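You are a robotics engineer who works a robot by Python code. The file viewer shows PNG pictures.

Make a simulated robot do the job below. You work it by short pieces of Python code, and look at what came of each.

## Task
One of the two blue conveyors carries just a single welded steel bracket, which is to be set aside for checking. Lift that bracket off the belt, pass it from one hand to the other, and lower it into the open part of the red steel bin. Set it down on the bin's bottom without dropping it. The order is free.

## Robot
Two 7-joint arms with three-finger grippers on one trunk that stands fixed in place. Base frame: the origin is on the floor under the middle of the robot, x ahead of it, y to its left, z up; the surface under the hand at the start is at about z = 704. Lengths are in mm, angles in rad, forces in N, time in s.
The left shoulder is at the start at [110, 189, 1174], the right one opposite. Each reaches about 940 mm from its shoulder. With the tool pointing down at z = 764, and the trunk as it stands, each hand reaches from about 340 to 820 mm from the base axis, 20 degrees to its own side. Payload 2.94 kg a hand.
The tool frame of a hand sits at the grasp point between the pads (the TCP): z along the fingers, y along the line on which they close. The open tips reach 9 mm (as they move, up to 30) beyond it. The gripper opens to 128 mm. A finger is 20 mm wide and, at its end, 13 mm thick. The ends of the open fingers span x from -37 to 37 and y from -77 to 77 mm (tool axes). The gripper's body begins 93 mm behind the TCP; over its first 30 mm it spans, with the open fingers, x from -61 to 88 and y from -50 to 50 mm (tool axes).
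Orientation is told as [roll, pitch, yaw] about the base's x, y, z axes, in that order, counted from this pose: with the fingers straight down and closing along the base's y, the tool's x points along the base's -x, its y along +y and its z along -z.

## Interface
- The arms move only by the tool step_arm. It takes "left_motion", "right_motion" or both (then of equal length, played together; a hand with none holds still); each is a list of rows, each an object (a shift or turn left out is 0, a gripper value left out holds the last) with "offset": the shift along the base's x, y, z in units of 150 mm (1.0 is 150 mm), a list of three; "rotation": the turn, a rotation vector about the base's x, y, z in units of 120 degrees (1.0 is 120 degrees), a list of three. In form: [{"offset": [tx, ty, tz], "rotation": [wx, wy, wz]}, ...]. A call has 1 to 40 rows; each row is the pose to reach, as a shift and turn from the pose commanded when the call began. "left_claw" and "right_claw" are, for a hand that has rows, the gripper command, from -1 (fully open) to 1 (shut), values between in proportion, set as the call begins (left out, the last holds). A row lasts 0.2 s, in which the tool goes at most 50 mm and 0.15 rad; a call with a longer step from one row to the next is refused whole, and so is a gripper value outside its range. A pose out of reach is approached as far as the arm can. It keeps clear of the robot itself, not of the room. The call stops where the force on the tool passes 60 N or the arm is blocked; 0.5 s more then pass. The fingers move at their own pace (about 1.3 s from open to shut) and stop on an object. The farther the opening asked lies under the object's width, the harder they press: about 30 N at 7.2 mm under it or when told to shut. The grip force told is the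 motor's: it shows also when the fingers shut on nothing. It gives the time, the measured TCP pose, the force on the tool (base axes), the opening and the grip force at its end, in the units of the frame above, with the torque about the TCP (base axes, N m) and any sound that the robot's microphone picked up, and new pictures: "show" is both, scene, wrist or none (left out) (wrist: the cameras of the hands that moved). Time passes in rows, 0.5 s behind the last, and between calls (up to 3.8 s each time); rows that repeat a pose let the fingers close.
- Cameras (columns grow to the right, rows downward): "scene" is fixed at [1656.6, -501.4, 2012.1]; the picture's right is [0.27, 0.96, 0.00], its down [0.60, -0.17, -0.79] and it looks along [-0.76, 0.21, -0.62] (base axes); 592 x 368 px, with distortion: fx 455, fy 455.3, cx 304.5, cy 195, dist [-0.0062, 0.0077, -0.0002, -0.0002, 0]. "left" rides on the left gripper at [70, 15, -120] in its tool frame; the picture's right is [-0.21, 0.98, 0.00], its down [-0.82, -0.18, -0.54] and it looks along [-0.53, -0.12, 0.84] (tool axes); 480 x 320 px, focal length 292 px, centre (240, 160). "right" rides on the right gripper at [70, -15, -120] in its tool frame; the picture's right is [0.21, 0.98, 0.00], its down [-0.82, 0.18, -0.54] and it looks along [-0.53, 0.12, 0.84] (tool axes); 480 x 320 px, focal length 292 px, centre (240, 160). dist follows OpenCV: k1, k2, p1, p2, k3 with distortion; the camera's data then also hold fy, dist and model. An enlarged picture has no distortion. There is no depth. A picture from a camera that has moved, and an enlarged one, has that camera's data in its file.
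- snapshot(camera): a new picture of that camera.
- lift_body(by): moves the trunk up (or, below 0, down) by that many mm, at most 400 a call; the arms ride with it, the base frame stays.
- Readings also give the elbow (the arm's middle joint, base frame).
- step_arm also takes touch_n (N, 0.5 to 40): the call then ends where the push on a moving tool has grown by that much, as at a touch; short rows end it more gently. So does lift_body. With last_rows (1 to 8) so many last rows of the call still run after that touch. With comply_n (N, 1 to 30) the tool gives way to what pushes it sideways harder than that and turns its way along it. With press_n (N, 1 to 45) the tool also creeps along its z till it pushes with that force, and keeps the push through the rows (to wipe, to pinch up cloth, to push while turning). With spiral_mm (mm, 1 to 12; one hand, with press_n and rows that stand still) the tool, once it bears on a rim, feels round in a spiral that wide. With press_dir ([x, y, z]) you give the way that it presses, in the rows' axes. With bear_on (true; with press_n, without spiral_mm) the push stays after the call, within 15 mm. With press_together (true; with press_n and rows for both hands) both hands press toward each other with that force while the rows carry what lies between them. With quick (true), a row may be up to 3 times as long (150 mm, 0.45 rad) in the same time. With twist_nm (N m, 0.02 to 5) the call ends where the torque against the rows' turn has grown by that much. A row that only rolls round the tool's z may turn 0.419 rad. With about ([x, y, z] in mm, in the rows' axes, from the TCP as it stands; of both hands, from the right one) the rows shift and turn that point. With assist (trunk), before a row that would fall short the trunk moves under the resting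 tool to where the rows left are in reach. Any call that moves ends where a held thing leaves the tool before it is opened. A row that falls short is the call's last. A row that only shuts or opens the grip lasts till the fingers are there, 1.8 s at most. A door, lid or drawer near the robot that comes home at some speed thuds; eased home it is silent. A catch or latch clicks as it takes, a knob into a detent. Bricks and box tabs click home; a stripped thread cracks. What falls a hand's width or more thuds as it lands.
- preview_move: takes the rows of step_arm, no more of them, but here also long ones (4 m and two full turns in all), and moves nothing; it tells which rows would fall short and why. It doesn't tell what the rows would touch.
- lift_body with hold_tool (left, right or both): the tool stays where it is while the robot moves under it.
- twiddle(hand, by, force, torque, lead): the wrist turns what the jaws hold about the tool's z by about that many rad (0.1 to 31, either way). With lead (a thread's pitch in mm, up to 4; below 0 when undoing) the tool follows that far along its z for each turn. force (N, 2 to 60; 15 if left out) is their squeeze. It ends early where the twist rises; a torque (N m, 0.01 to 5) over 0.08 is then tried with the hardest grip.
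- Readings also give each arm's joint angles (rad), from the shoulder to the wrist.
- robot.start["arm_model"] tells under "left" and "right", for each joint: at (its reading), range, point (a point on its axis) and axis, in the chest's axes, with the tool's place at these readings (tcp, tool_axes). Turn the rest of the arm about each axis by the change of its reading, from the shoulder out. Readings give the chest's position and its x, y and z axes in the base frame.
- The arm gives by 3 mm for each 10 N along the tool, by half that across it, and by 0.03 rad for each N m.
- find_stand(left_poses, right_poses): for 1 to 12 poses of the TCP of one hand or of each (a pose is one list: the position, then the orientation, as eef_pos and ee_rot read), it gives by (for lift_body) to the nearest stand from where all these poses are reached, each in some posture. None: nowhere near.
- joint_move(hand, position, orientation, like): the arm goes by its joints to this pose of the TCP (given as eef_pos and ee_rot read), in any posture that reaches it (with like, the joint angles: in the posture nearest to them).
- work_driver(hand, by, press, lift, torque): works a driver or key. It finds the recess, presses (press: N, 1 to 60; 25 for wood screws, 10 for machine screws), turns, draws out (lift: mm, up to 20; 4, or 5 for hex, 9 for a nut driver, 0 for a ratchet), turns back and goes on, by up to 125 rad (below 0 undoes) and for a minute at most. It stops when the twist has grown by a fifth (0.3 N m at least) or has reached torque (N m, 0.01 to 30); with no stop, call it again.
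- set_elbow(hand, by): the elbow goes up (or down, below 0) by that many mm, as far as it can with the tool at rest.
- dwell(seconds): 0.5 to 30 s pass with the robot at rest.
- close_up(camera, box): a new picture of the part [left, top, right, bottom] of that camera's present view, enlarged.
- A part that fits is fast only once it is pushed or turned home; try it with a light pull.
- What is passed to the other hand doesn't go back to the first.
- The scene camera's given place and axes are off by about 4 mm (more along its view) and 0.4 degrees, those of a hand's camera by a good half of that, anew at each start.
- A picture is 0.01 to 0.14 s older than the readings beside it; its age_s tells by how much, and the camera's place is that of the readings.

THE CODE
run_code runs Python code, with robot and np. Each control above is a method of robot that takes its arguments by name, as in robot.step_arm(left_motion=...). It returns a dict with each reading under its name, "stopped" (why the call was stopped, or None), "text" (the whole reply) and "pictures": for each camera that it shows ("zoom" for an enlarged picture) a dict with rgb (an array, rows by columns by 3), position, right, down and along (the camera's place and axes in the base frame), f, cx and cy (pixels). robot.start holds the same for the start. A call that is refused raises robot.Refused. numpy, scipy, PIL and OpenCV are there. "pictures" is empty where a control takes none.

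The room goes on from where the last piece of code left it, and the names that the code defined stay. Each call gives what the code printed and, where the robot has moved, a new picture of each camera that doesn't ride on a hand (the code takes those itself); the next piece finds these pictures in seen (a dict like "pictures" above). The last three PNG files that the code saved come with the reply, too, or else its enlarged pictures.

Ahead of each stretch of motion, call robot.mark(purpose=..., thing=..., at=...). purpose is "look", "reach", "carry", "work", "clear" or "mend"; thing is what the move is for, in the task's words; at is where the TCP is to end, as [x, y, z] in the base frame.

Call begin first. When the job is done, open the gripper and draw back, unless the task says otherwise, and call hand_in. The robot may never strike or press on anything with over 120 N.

Request:
begin()

```text
The code runs in /workdir/runs/start0.
t: 0.0
left_eef_pos: [519.1, 293.6, 1199.4]
left_ee_rot: [0.0, -0.001, 0.0]
left_wrist_force: [-0.5, 0.2, 0.9]
left_wrist_torque: [0.0, 0.01, -0.02]
left_grip_width: 128.0
left_grasp_force: 0.1
left_joint angles: [2.185, 1.574, -1.03, 1.751, -1.185, 2.011, -2.34]
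left_elbow: [292.2, 488.3, 1282.7]
right_eef_pos: [425.1, -525.2, 1117.3]
right_ee_rot: [-0.002, -0.001, 0.001]
right_wrist_force: [-0.4, -0.8, -0.3]
right_wrist_torque: [-0.05, -0.04, 0.02]
right_grip_width: 128.2
right_grasp_force: 0.1
right_joint angles: [-0.058, 1.684, 1.051, 1.669, 1.731, -2.011, 0.206]
right_elbow: [126.2, -557.7, 1208.9]
trunk travel left (down, up): [-373.0, 174.0]
chest position: [61.5, -0.7, 1164.4]
chest axes: [[0.8598, 0.0003, -0.5106], [-0.0004, 1.0, 0.0], [0.5106, 0.0002, 0.8598]]
at 0 s; pictures: scene
```

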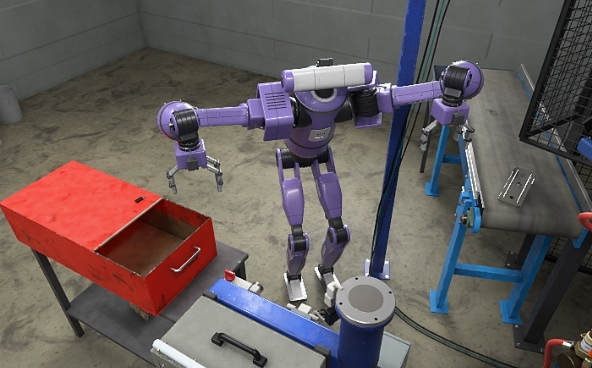

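```python
from PIL import Image
import cv2, json
print(robot.start.keys())
print({k:v for k,v in robot.start['pictures']['scene'].items() if k!='rgb'})
print(robot.start['arm_model'])
def save(p,name,scale=1):
    im=Image.fromarray(np.asarray(p['rgb']).astype(np.uint8))
    if scale!=1: im=im.resize((int(im.width*scale),int(im.height*scale)),Image.LANCZOS)
    im.save(name)
S0=robot.snapshot(camera='scene')['pictures']['scene']
L0=robot.snapshot(camera='left')['pictures']['left']
R0=robot.snapshot(camera='right')['pictures']['right']
save(S0,'s0.png',2.5);save(L0,'l0.png',2);save(R0,'r0.png',2)
for p in (L0,R0): print({k:v for k,v in p.items() if k!='rgb'})
```

```text
dict_keys(['stopped', 'text', 't', 'left_eef_pos', 'left_ee_rot', 'left_wrist_force', 'left_wrist_torque', 'left_grip_width', 'left_grasp_force', 'left_joint angles', 'left_elbow', 'right_eef_pos', 'right_ee_rot', 'right_wrist_force', 'right_wrist_torque', 'right_grip_width', 'right_grasp_force', 'right_joint angles', 'right_elbow', 'trunk travel left (down, up)', 'chest position', 'chest axes', 'pictures', 'arm_model'])
{'position': array([1656.6, -501.4, 2012.1]), 'right': array([0.2673, 0.9636, 0.    ]), 'down': array([ 0.5957, -0.1652, -0.7861]), 'along': array([-0.7575,  0.2101, -0.6182]), 'f': 455.0, 'cx': 304.5, 'cy': 195.0, 'fy': 455.3, 'dist': array([-0.0062,  0.0077, -0.0002, -0.0002,  0.    ]), 'model': 'radial', 'age_s': 0.047}
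{'left': {'at': [2.18568, 1.57341, -1.03044, 1.75039, -1.18455, 2.00992, -2.33996], 'range': [[-1.15192, 2.96706], [-0.40143, 2.56563], [-2.56563, 2.56563], [0.03491, 2.51327], [-2.86234, 2.86234], [-2.00713, 2.00713], [-3.00197, 3.00197]], 'point': [[20.0, 125.6, 0.0], [37.6, 188.5, 32.5], [63.8, 282.8, 81.0], [136.4, 487.1, 218.5], [180.7, 440.9, 310.4], [254.8, 292.4, 467.4], [282.9, 292.4, 420.1]], 'axis': [[0.0, -0.9553, -0.2955], [-0.5768, -0.2414, 0.7804], [-0.2393, -0.8635, -0.444], [0.8965, -0.0209, -0.4426], [-0.3242, 0.6501, -0.6872], [0.6176, 0.6957, 0.3668], [-0.5107, 0.0001, 0.8597]], 'slides': [False, False, False, False, False, False, False], 'tcp': [376.3, 292.3, 262.8], 'tool_axes': [[-0.8597, -0.0002, -0.5108], [-0.0001, 1.0, -0.0002], [0.5107, -0.0001, -0.8597]]}, 'right': {'at': [-0.05794, 1.68407, 1.04999, 1.66819, 1.73172, -2.0101, 0.20612], 'range': [[-1.15192, 2.96706], [-0.40143, 2.56563], [-2.56563, 2.56563], [0.03491, 2.51327], [-2.86234, 2.86234], [-2.00713, 2.00713], [-3.00197, 3.00197]], 'point': [[20.0, -125.6, 0.0], [18.8, -198.6, 0.0], [17.6, -307.1, 12.4], [31.9, -557.4, 67.3], [91.8, -568.2, 161.3], [216.2, -525.9, 348.2], [244.3, -525.9, 300.9]], 'axis': [[0.0, -0.9553, 0.2955], [-0.9983, 0.0171, 0.0554], [-0.0108, -0.9935, 0.1133], [-0.8376, 0.0708, 0.5416], [0.5446, 0.1852, 0.818], [0.176, -0.9788, 0.1045], [0.5106, 0.0, -0.8598]], 'slides': [False, False, False, False, False, False, False], 'tcp': [337.8, -525.8, 143.6], 'tool_axes': [[-0.8598, 0.0001, -0.5106], [0.0, 1.0, 0.0001], [0.5106, 0.0, -0.8598]]}}
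{'position': array([ 450.3,  307.1, 1318.6]), 'right': array([ 2.140e-01,  9.768e-01, -9.000e-04]), 'down': array([ 0.8214, -0.1795,  0.5414]), 'along': array([ 0.5287, -0.1166, -0.8408]), 'f': 291.7, 'cx': 240.0, 'cy': 160.0, 'age_s': 0.043}
{'position': array([ 356.5, -540.4, 1234.1]), 'right': array([-0.214 ,  0.9768,  0.001 ]), 'down': array([0.8213, 0.1794, 0.5415]), 'along': array([ 0.5288,  0.1166, -0.8407]), 'f': 291.7, 'cx': 240.0, 'cy': 160.0, 'age_s': 0.042}
at 0 s; pictures: s0.png, l0.png, r0.png
```

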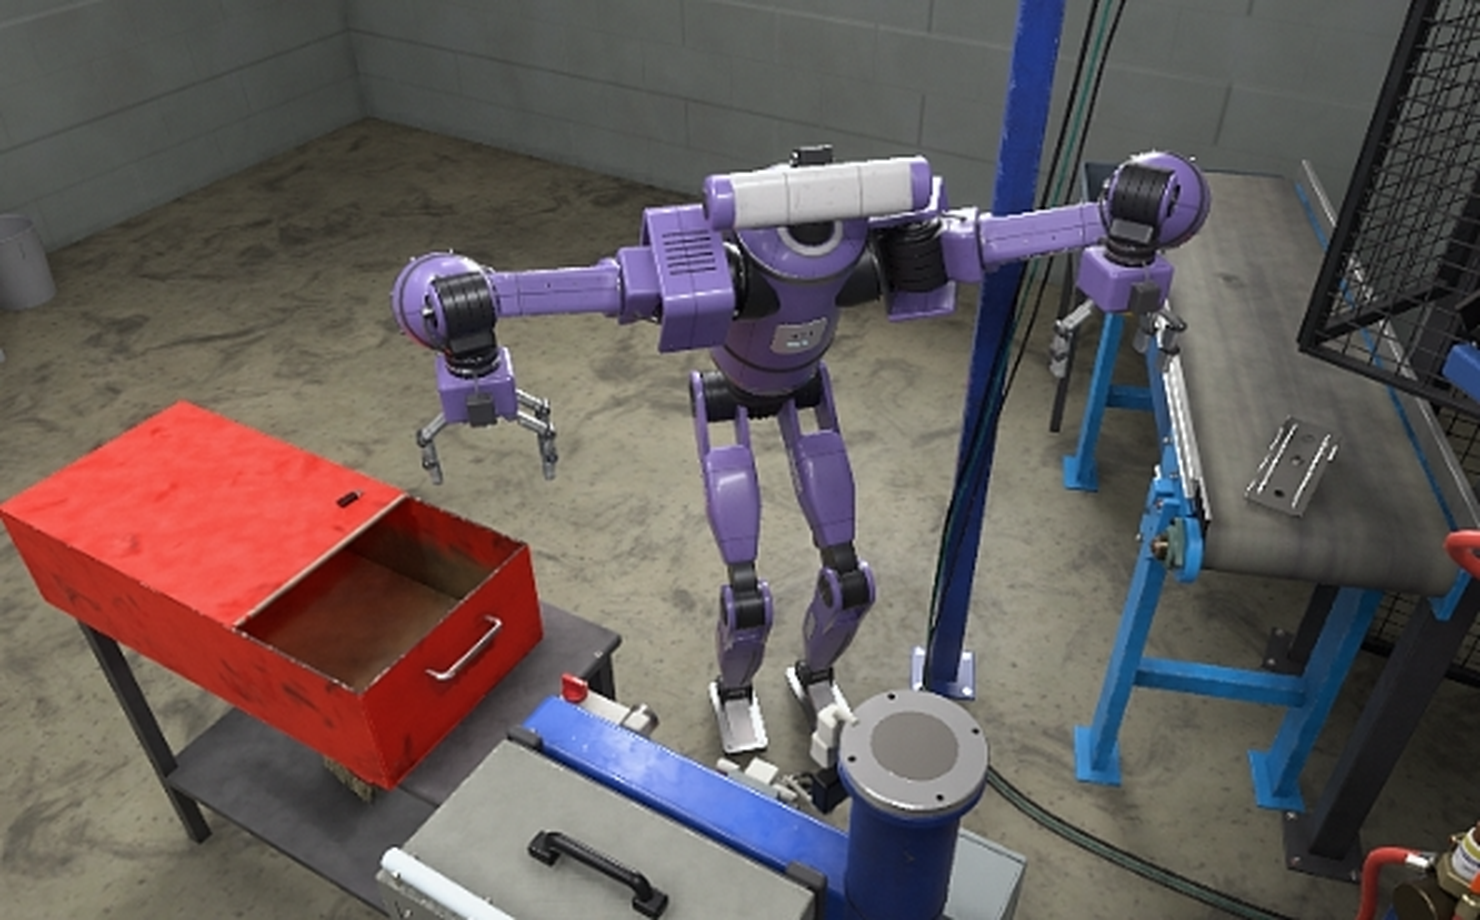

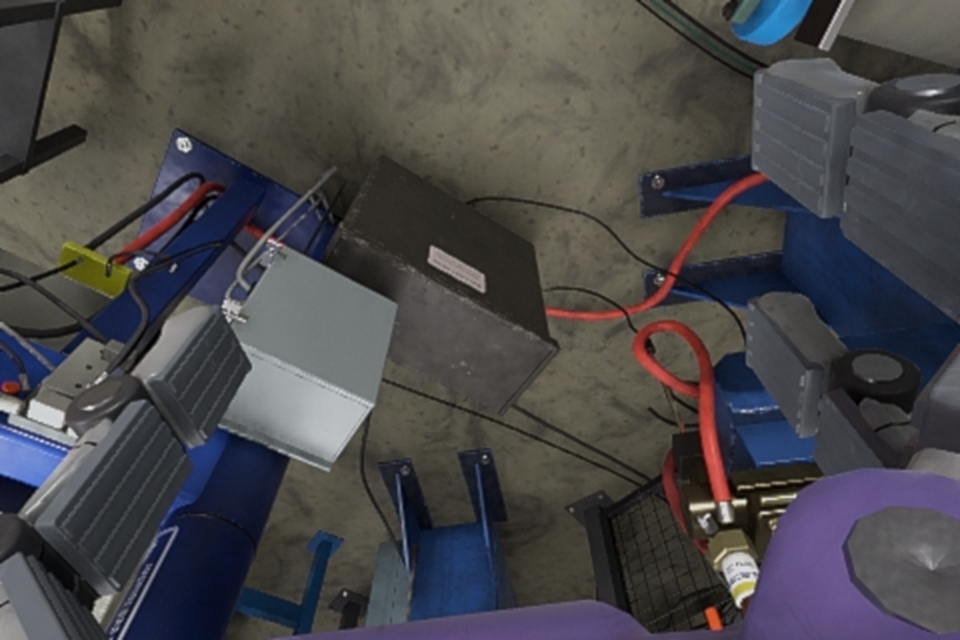

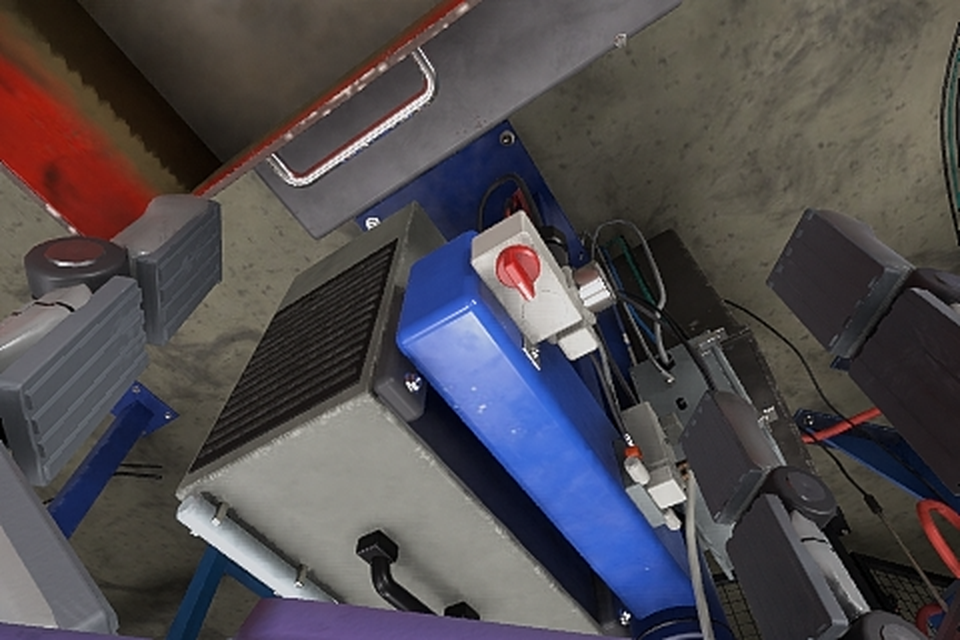

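```python
Z1=robot.close_up(camera='scene',box=[480,155,560,215])['pictures']['zoom']
Z2=robot.close_up(camera='scene',box=[70,180,250,330])['pictures']['zoom']
Z3=robot.close_up(camera='scene',box=[400,60,592,360])['pictures']['zoom']
for p in (Z1,Z2,Z3): print(p['rgb'].shape,{k:v for k,v in p.items() if k!='rgb'})
save(Z1,'z1.png',2);save(Z2,'z2.png',2);save(Z3,'z3.png',2)
```

```text
(373, 592, 3) {'position': array([1656.6, -501.4, 2012.1]), 'right': array([0.2673, 0.9636, 0.    ]), 'down': array([ 0.5957, -0.1652, -0.7861]), 'along': array([-0.7575,  0.2101, -0.6182]), 'f': 2828.8, 'cx': -1045.6, 'cy': 248.4, 'age_s': 0.047}
(373, 592, 3) {'position': array([1656.6, -501.4, 2012.1]), 'right': array([0.2673, 0.9636, 0.    ]), 'down': array([ 0.5957, -0.1652, -0.7861]), 'along': array([-0.7575,  0.2101, -0.6182]), 'f': 1131.2, 'cx': 655.4, 'cy': 37.1, 'age_s': 0.047}
(373, 592, 3) {'position': array([1656.6, -501.4, 2012.1]), 'right': array([0.2673, 0.9636, 0.    ]), 'down': array([ 0.5957, -0.1652, -0.7861]), 'along': array([-0.7575,  0.2101, -0.6182]), 'f': 565.6, 'cx': 204.6, 'cy': 167.8, 'age_s': 0.047}
at 0 s; pictures: z1.png, z2.png, z3.png
```

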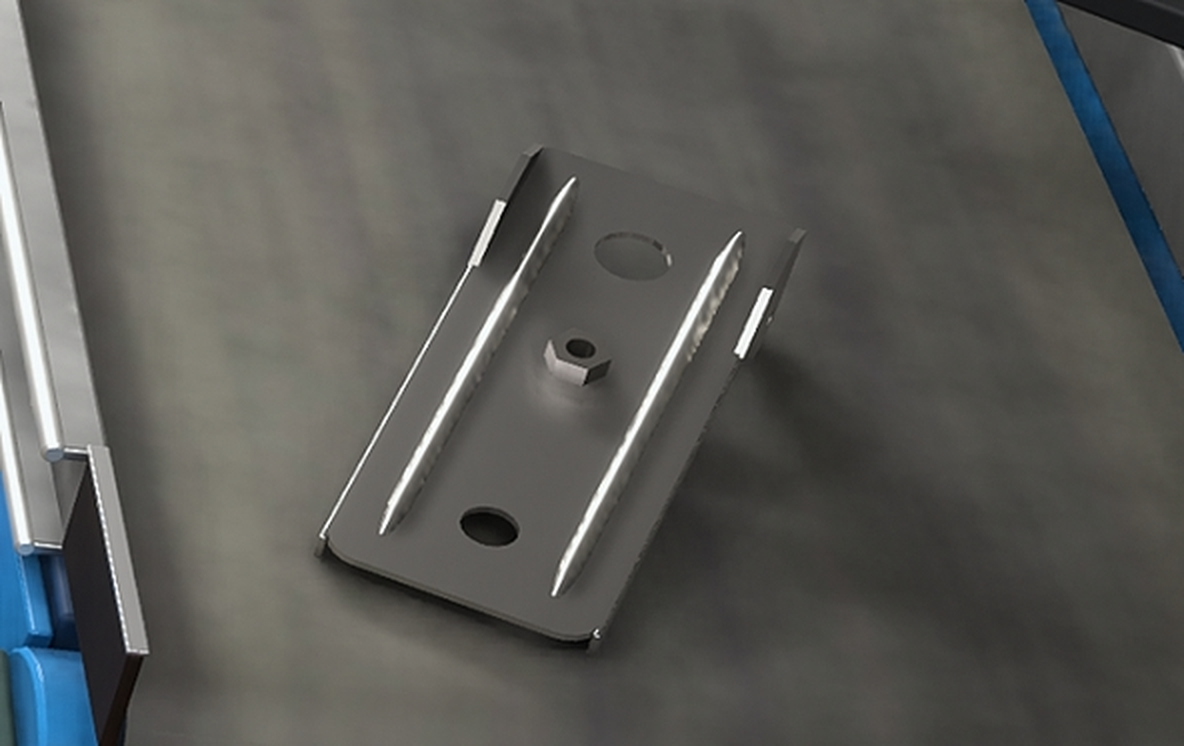

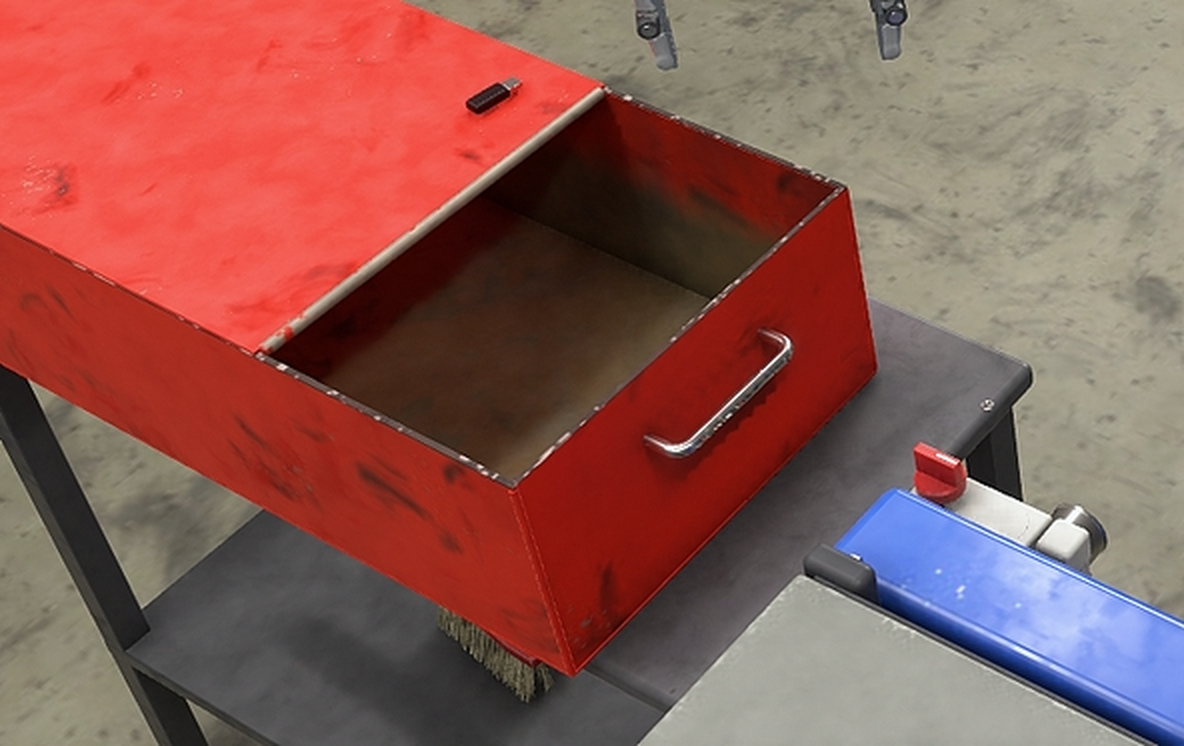

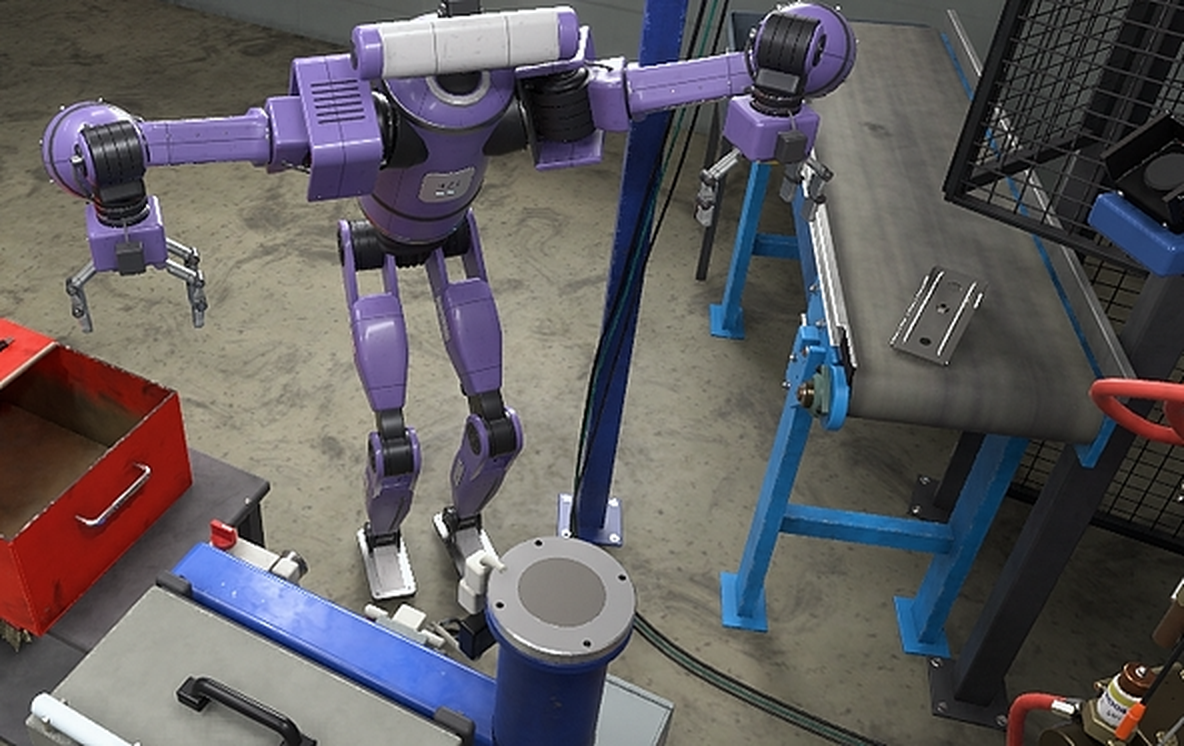

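```python
def ray(p,u,v,s=1):
    u=(u+0.5)/s-0.5 if s!=1 else u; v=(v+0.5)/s-0.5 if s!=1 else v
    x=(u-p['cx'])/p['f']; y=(v-p['cy'])/p.get('fy',p['f'])
    d=np.array(p['right'])*x+np.array(p['down'])*y+np.array(p['along'])
    return np.array(p['position'],float), d/np.linalg.norm(d)
def onz(r,z):
    o,d=r; return o+d*(z-o[2])/d[2]
def tri(*rs):
    A=np.zeros((3,3));b=np.zeros(3)
    for o,d in rs:
        M=np.eye(3)-np.outer(d,d);A+=M;b+=M@o
    X=np.linalg.solve(A,b)
    return X,[round(float(np.linalg.norm(np.cross(X-o,d))),1) for o,d in rs]
def proj(p,X,s=1):
    q=np.array(X,float)-p['position']; z=q@p['along']
    u=p['cx']+p['f']*(q@p['right'])/z; v=p['cy']+p.get('fy',p['f'])*(q@p['down'])/z
    return np.array([(u+.5)*s-.5,(v+.5)*s-.5])
np.set_printoptions(precision=1,suppress=True)
# bin: handle corners, bench corner
print('handle a',tri(ray(Z2,645,440,2),ray(R0,272,157,2)))
print('handle b',tri(ray(Z2,760,332,2),ray(R0,417,50,2)))
print('bench screw',tri(ray(Z2,987,405,2),ray(R0,621,40,2)))
print('red knob',tri(ray(Z2,938,455,2),ray(R0,518,272,2)))
print('blue corner',tri(ray(Z2,892,490,2),ray(R0,475,300,2)))
print('bench corner',tri(ray(Z2,670,708,2),ray(R0,317,238,2)))
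# conveyor feet
for n,(u,v) in dict(f1=(743,610),f2=(922,632),f3=(727,322),post=(590,522)).items(): print(n,onz(ray(Z3,u,v,2),0))
for z in (700,750,800,850):
    print(z,[onz(ray(Z1,u,v,2),z) for u,v in [(320,555),(592,650),(800,240),(540,150),(578,360)]])
print('conv end', tri(ray(Z1,140,653,2),ray(L0,826,48,2)))
```

```text
handle a (array([ 502.2, -654.3,  848.4]), [3.9, 3.9])
handle b (array([ 416.8, -569.5,  849.7]), [3.4, 3.4])
bench screw (array([ 396. , -415.1,  709.1]), [1.3, 1.3])
red knob (array([ 557.3, -465.6,  836. ]), [0.8, 0.8])
blue corner (array([ 585.5, -496.9,  842. ]), [2.6, 2.6])
bench corner (array([ 625.7, -657.6,  712.5]), [13.2, 13.2])
f1 [326.5 628.4   0. ]
f2 [482.7 972.    0. ]
f3 [-625.2 1094.1    0. ]
post [ -4.5 404.6   0. ]
700 [array([320.8, 795.6, 700. ]), array([395.3, 858.2, 700. ]), array([ 196.8, 1097.9,  700. ]), array([ 114.7, 1037.1,  700. ]), array([242.1, 962.9, 700. ])]
750 [array([371.7, 746.2, 750. ]), array([443.3, 806.4, 750. ]), array([ 252.4, 1037. ,  750. ]), array([173.4, 978.5, 750. ]), array([296. , 907.1, 750. ])]
800 [array([422.6, 696.7, 800. ]), array([491.4, 754.6, 800. ]), array([308.1, 976. , 800. ]), array([232.2, 919.9, 800. ]), array([349.9, 851.3, 800. ])]
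850 [array([473.5, 647.3, 850. ]), array([539.5, 702.8, 850. ]), array([363.7, 915.1, 850. ]), array([290.9, 861.2, 850. ]), array([403.8, 795.5, 850. ])]
conv end (array([553.7, 514.6, 902.1]), [0.2, 0.2])
at 0 s; pictures: none, as the robot has not moved
```

```python
Z4=robot.close_up(camera='left',box=[350,0,480,70])['pictures']['zoom']
Z5=robot.close_up(camera='scene',box=[445,180,525,240])['pictures']['zoom']
Z6=robot.close_up(camera='scene',box=[440,90,592,250])['pictures']['zoom']
for p in (Z4,Z5,Z6): print(p['rgb'].shape)
save(Z4,'z4.png',2);save(Z5,'z5.png',2);save(Z6,'z6.png',2)
```

```text
(320, 480, 3)
(373, 592, 3)
(373, 592, 3)
at 0 s; pictures: z4.png, z5.png, z6.png
```

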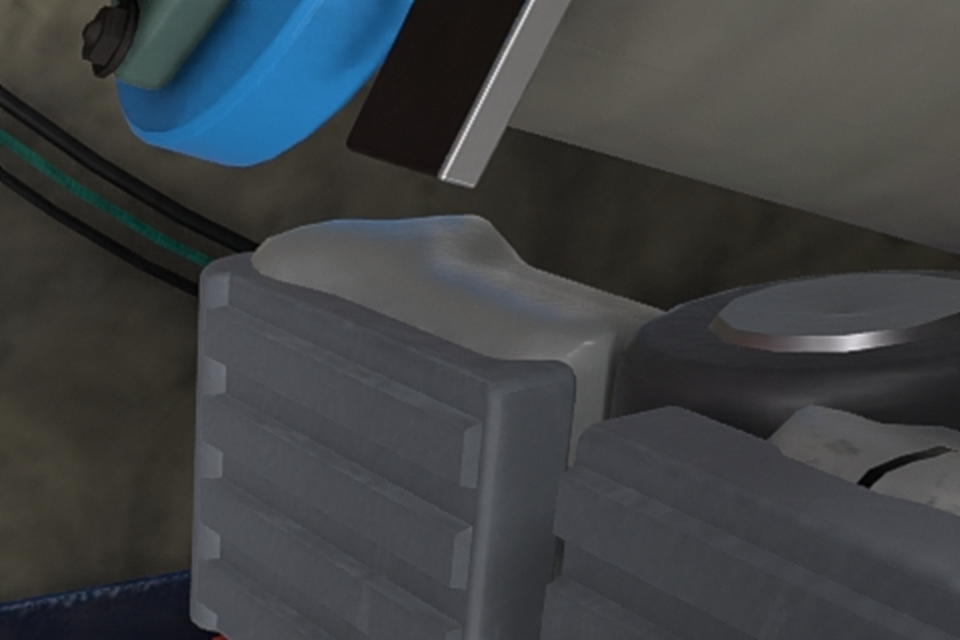

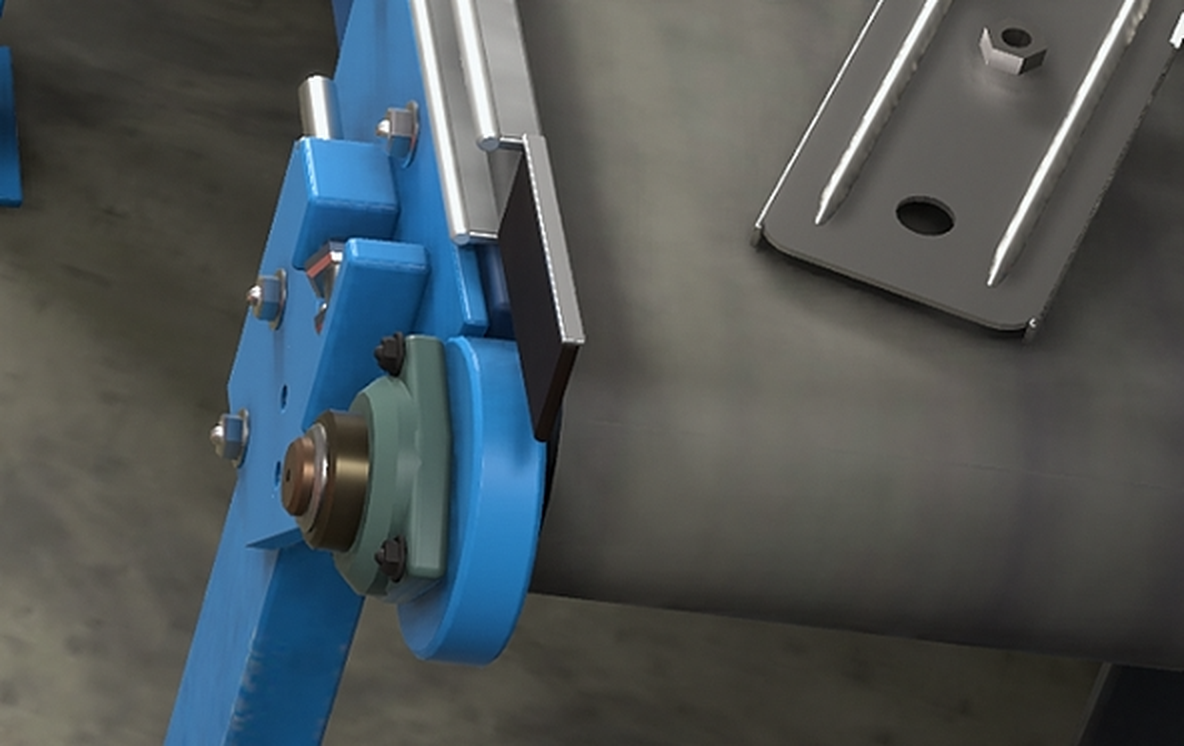

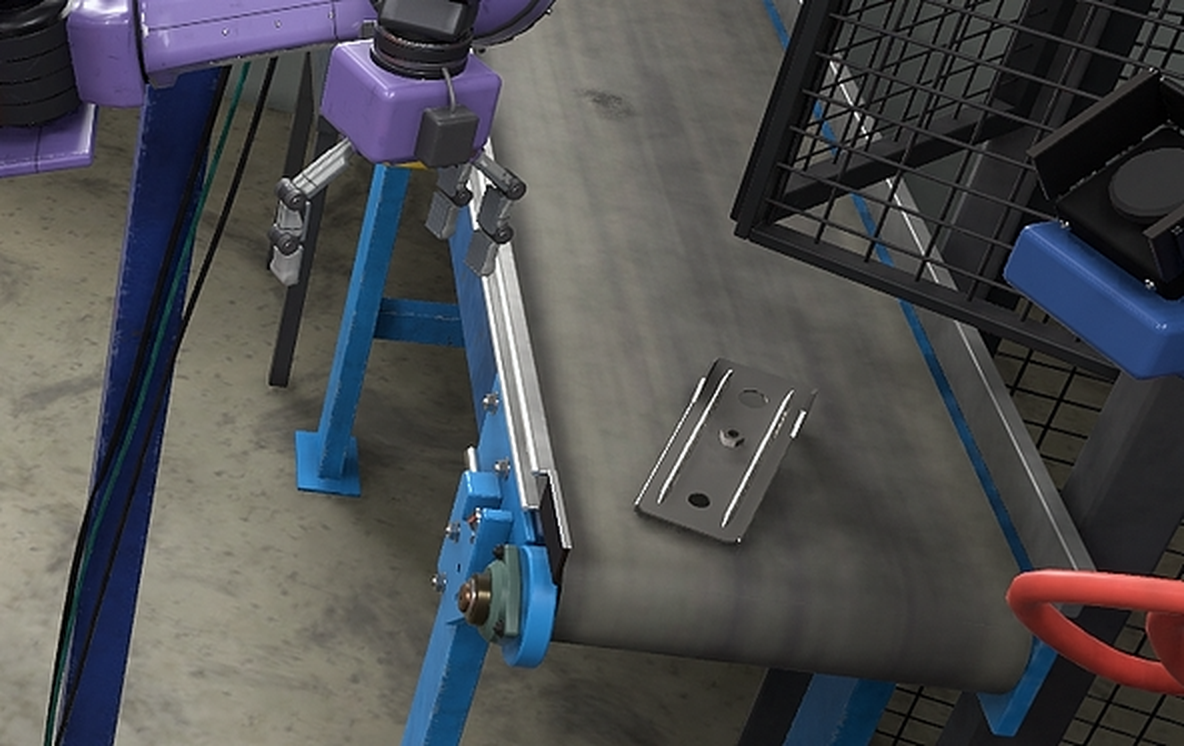

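```python
print('plate top',tri(ray(Z5,564,343,2),ray(Z4,441,178,2)))
print('plate top2',tri(ray(Z5,583,344,2),ray(Z4,474,186,2)))
print('plate bot',tri(ray(Z5,535,440,2),ray(Z4,348,146,2)))
print('bolt',tri(ray(Z5,381,558,2),ray(Z4,92,40,2)))
print('bolt',tri(ray(Z5,381,353,2),ray(Z4,92,40,2)))
# bin
for n,(u,v) in dict(b1=(573,675),b2=(876,372)).items(): print(n,onz(ray(Z2,u,v,2),704))
for z in (880,890,900,910,920):
    print(z,[onz(ray(Z2,u,v,2),z) for u,v in [(515,487),(846,188),(606,90),(260,352)]])
print('bin corner',tri(ray(Z2,515,487,2),ray(R0,160,222,2)))
# rail line
for u,v in [(566,546),(548,470),(492,180)]: print(onz(ray(Z6,u,v,2),902))
for u,v in [(1088,570),(832,60)]: print(onz(ray(Z6,u,v,2),902))
# cage corner
for z in (900,1000,1100,1200,1300,1400,1500): print(z,onz(ray(Z6,735,232,2),z),onz(ray(Z6,1115,378,2),z))
# cylinder top
for z in (900,1000,1100,1200,1300): print(z,onz(ray(S0,914,750,2.5),z),onz(ray(S0,988,760,2.5),z))
```

```text
plate top (array([553.2, 510.7, 902.2]), [0.1, 0.1])
plate top2 (array([555.5, 516. , 902.6]), [0.4, 0.4])
plate bot (array([553.1, 511.7, 862.8]), [0.4, 0.4])
bolt (array([533.8, 484.2, 803.3]), [0.3, 0.3])
bolt (array([523.6, 462.9, 883.5]), [6.1, 6.1])
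b1 [ 570.2 -735.9  704. ]
b2 [ 331.9 -496.   704. ]
880 [array([ 551.9, -738. ,  880. ]), array([ 309.2, -495.1,  880. ]), array([ 137.2, -667.4,  880. ]), array([ 375.3, -910. ,  880. ])]
890 [array([ 561.7, -735.9,  890. ]), array([ 321.1, -495.2,  890. ]), array([ 150.7, -665.9,  890. ]), array([ 386.7, -906.4,  890. ])]
900 [array([ 571.4, -733.9,  900. ]), array([ 333. , -495.2,  900. ]), array([ 164.1, -664.5,  900. ]), array([ 398. , -902.8,  900. ])]
910 [array([ 581.2, -731.8,  910. ]), array([ 344.9, -495.3,  910. ]), array([ 177.5, -663. ,  910. ]), array([ 409.3, -899.2,  910. ])]
920 [array([ 590.9, -729.7,  920. ]), array([ 356.8, -495.3,  920. ]), array([ 190.9, -661.5,  920. ]), array([ 420.6, -895.6,  920. ])]
bin corner (array([ 552.6, -727.2,  874.4]), [12.1, 12.1])
[550.6 514.1 902. ]
[456.6 556.8 902. ]
[  5.  776.6 902. ]
[690.1 903.4 902. ]
[-133.1 1297.   902. ]
900 [159.3 958.1 900. ] [ 471.4 1132.2  900. ]
1000 [ 294.   826.8 1000. ] [ 577.9  985.3 1000. ]
1100 [ 428.6  695.6 1100. ] [ 684.5  838.4 1100. ]
1200 [ 563.2  564.4 1200. ] [ 791.1  691.5 1200. ]
1300 [ 697.9  433.1 1300. ] [ 897.7  544.6 1300. ]
1400 [ 832.5  301.9 1400. ] [1004.2  397.7 1400. ]
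1500 [ 967.1  170.7 1500. ] [1110.8  250.8 1500. ]
900 [842.6 -82.6 900. ] [880.8  -1.7 900. ]
1000 [ 915.8 -120.3 1000. ] [ 950.6  -46.6 1000. ]
1100 [ 989.  -157.9 1100. ] [1020.3  -91.6 1100. ]
1200 [1062.2 -195.6 1200. ] [1090.1 -136.5 1200. ]
1300 [1135.4 -233.2 1300. ] [1159.8 -181.4 1300. ]
at 0 s; pictures: none, as the robot has not moved
```

```python
Z7=robot.close_up(camera='scene',box=[480,0,592,180])['pictures']['zoom']
Z8=robot.close_up(camera='scene',box=[480,130,592,368])['pictures']['zoom']
Z9=robot.close_up(camera='scene',box=[492,162,542,210])['pictures']['zoom']
save(Z7,'z7.png',2.5);save(Z8,'z8.png',2.5)
im=np.clip((Z9['rgb'].astype(float)/255)**0.8*330,0,255).astype(np.uint8)
Image.fromarray(im).resize((1480,932),Image.LANCZOS).save('z9.png')
print(Z9['f'])
```

```text
3531.1
at 0 s; pictures: z7.png, z8.png, z9.png
```

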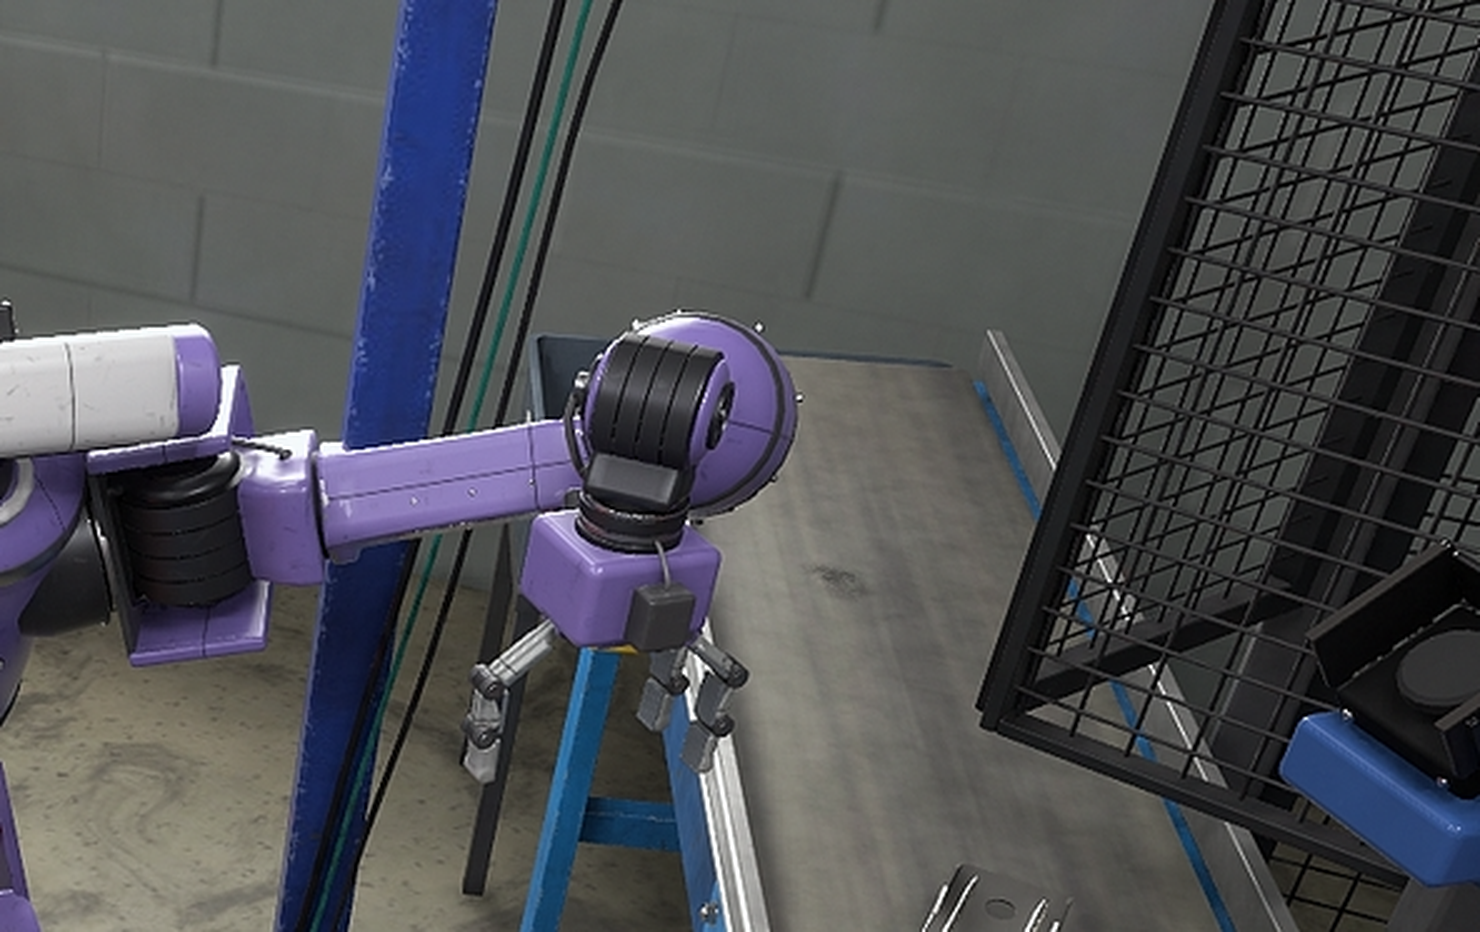

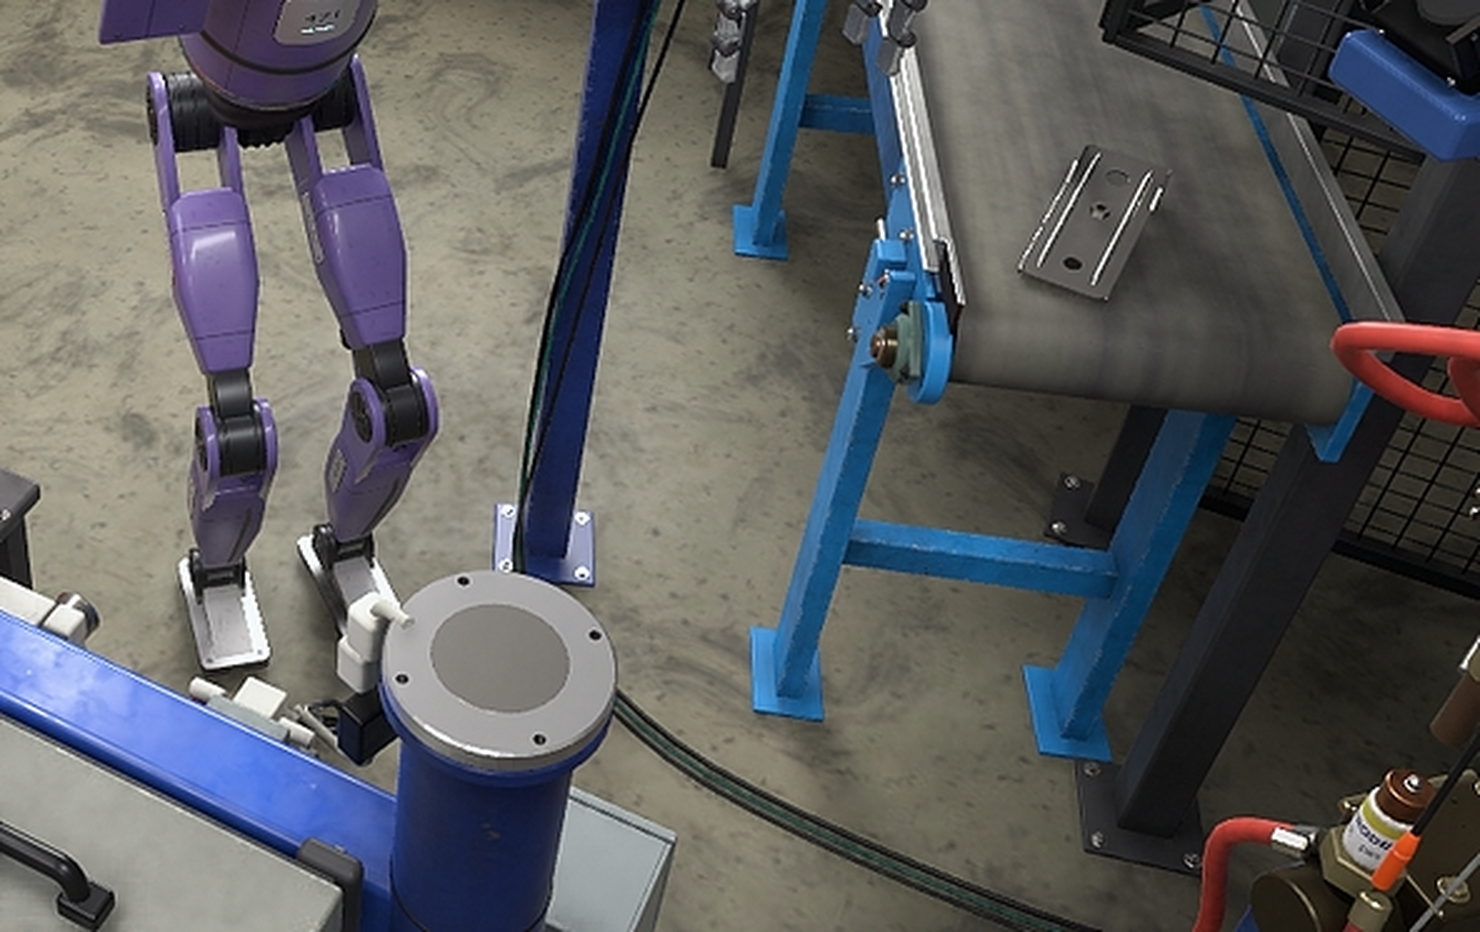

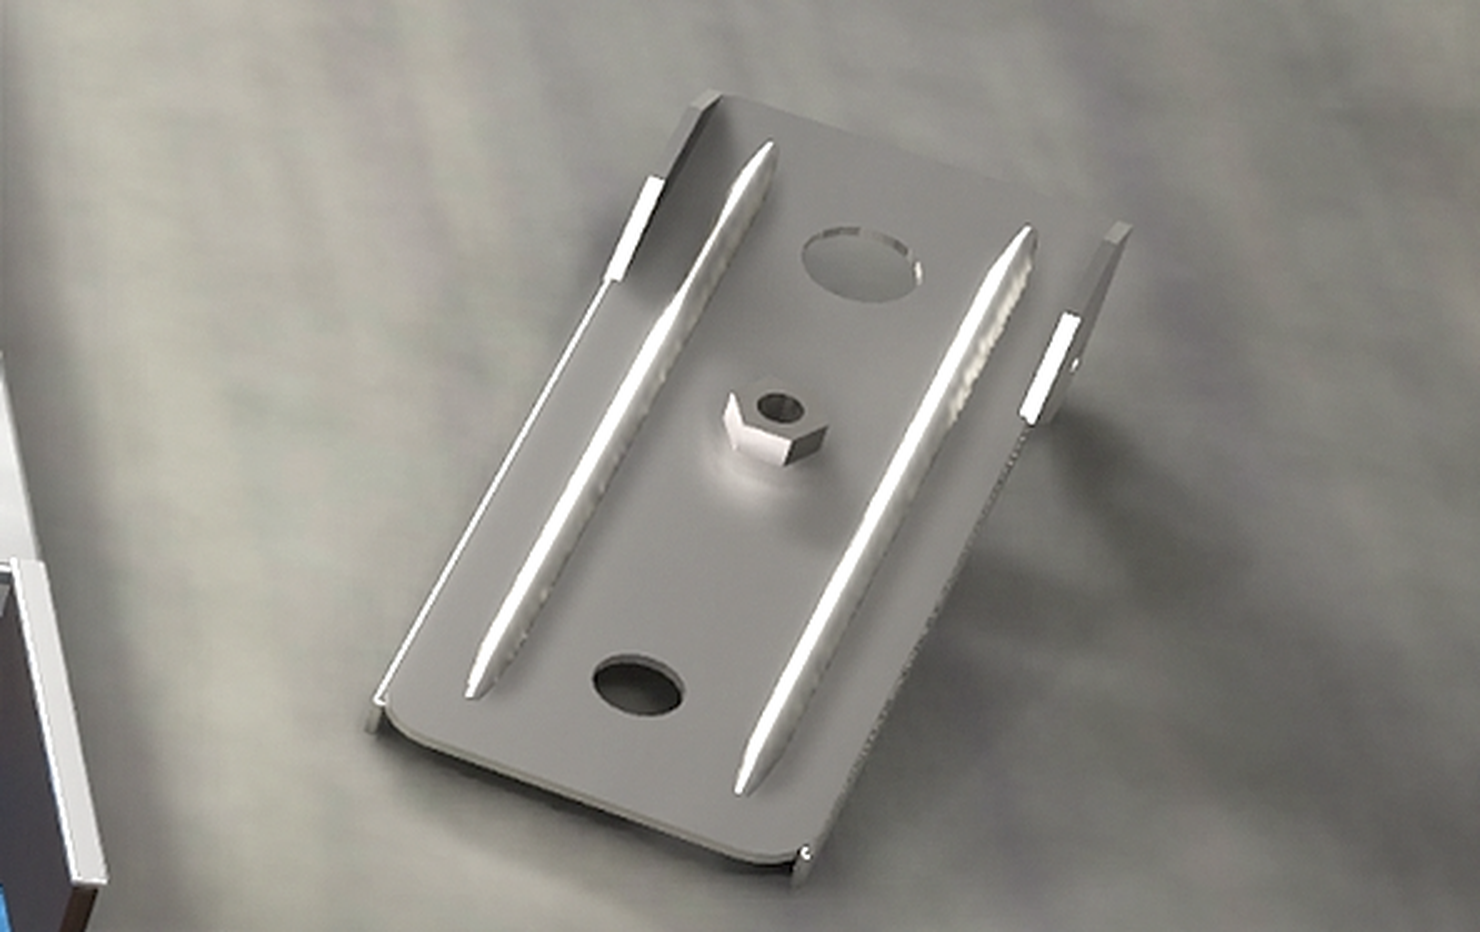

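```python
for n,(u,v) in dict(postL=(1120,826),postM=(1168,838),post2=(1090,520),fence=(1335,550),pl1=(1085,850),pl2=(1200,875),pl3=(1078,760)).items(): print(n,onz(ray(Z8,u,v,2.5),0))
for z in (940,960,980,1000,1020): print(z,[onz(ray(Z7,u,v,2.5),z) for u,v in [(985,728),(1400,880),(1020,710),(1310,600)]])
from scipy.optimize import least_squares
from scipy.spatial.transform import Rotation as Rot
# bracket frame: origin near edge mid at top of plate; a along length, b across, n normal
obs={'rL0':(470,697),'rR0':(738,795),'rL1':(772,140),'rR1':(1029,224),'h0':(639,685),'h1':(862,264),'cL':(378,703),'cR':(807,850),'eL':(712,91),'eR':(1124,223),'gL':(616,279),'gR':(1028,420),'kL':(656,178),'kR':(1072,315)}
def model(x):
    o=np.array([x[0],x[1],868.]);R=Rot.from_euler('ZY',[x[2],-x[3]]).as_matrix()
    P={'rL0':(x[4],x[5],0),'rR0':(x[4],-x[5],0),'rL1':(x[6],x[5],0),'rR1':(x[6],-x[5],0),'h0':(x[7],0,0),'h1':(x[8],0,0),'cL':(0,x[9],0),'cR':(0,-x[9],0),
       'eL':(x[10],x[11],0),'eR':(x[10],-x[11],0),'gL':(x[12],x[11],x[13]),'gR':(x[12],-x[11],x[13]),'kL':(x[14],x[11],x[15]),'kR':(x[14],-x[11],x[15])}
    return {k:o+R@np.array(v) for k,v in P.items()},R
for tilt in (0,.1,.2,.3,.4):
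    def res(y):
        x=y.copy();x[3]=tilt
        M,_=model(x);return np.concatenate([proj(Z9,M[k],2.5)-obs[k] for k in obs]+[[x[13]*.05,x[15]*.05]])
    r=least_squares(res,[520,660,2.3,0,15,28,180,35,140,42,190,45,130,0,160,0]);x=r.x;x[3]=tilt
    M,R=model(x)
    c=np.array([proj(Z9,M['h0']+R@np.array([np.cos(t),np.sin(t),0])*9,2.5) for t in np.linspace(0,6.3,100)])
    print(tilt,round(r.cost,1),np.round(np.degrees(x[2]),1),x,np.ptp(c,axis=0),M['eL'],M['eR'])
```

```text
postL [644.6 937.2   0. ]
postM [676.5 985.6   0. ]
post2 [ 166.5 1234.7    0. ]
fence [ 318.6 1552.7    0. ]
pl1 [663.1 871.6  -0. ]
pl2 [733.2 989.7   0. ]
pl3 [541.7 947.3   0. ]
940 [array([219.2, 905.5, 940. ]), array([ 505.5, 1078. ,  940. ]), array([201.3, 954. , 940. ]), array([ 101.6, 1346.4,  940. ])]
960 [array([246. , 879.2, 960. ]), array([ 527. , 1048.6,  960. ]), array([228.4, 926.9, 960. ]), array([ 130.7, 1311.9,  960. ])]
980 [array([272.8, 853. , 980. ]), array([ 548.5, 1019.1,  980. ]), array([255.6, 899.7, 980. ]), array([ 159.7, 1277.4,  980. ])]
1000 [array([ 299.6,  826.7, 1000. ]), array([ 569.9,  989.7, 1000. ]), array([ 282.7,  872.6, 1000. ]), array([ 188.7, 1243. , 1000. ])]
1020 [array([ 326.4,  800.5, 1020. ]), array([ 591.4,  960.2, 1020. ]), array([ 309.9,  845.4, 1020. ]), array([ 217.7, 1208.5, 1020. ])]
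0 55.7 130.0 [516.2 663.9   2.3   0.   11.4  27.5 256.   36.5 218.8  43.  268.6  44.4
 197.  -10.5 208.7  10.5] [91.8 53.7] [309.5 841.  868. ] [377.4 898.1 868. ]
0.1 33.2 129.4 [516.2 663.9   2.3   0.1  10.1  27.2 220.9  32.  189.3  43.  231.5  43.7
 169.4 -10.1 181.7  10.4] [92.6 59.4] [336.2 814.1 891.1] [403.7 869.6 891.1]
0.2 31.6 128.8 [516.3 663.9   2.2   0.2   9.   27.  196.   28.8 168.3  43.1 205.3  43.1
 149.7  -9.8 162.9  10. ] [93.5 64.7] [356.6 793.6 908.8] [423.8 847.7 908.8]
0.3 48.1 128.2 [516.3 664.    2.2   0.3   8.3  26.9 177.7  26.4 152.9  43.1 186.1  42.7
 135.1  -9.6 149.4   9.4] [94.3 69.6] [372.8 777.2 923. ] [439.9 830.  923. ]
0.4 82.9 127.6 [516.4 664.    2.2   0.4   7.7  26.8 164.1  24.6 141.4  43.1 171.7  42.4
 124.1  -9.5 139.5   8.6] [95. 74.] [386.4 763.5 934.9] [453.5 815.2 934.9]
at 0 s; pictures: none, as the robot has not moved
```

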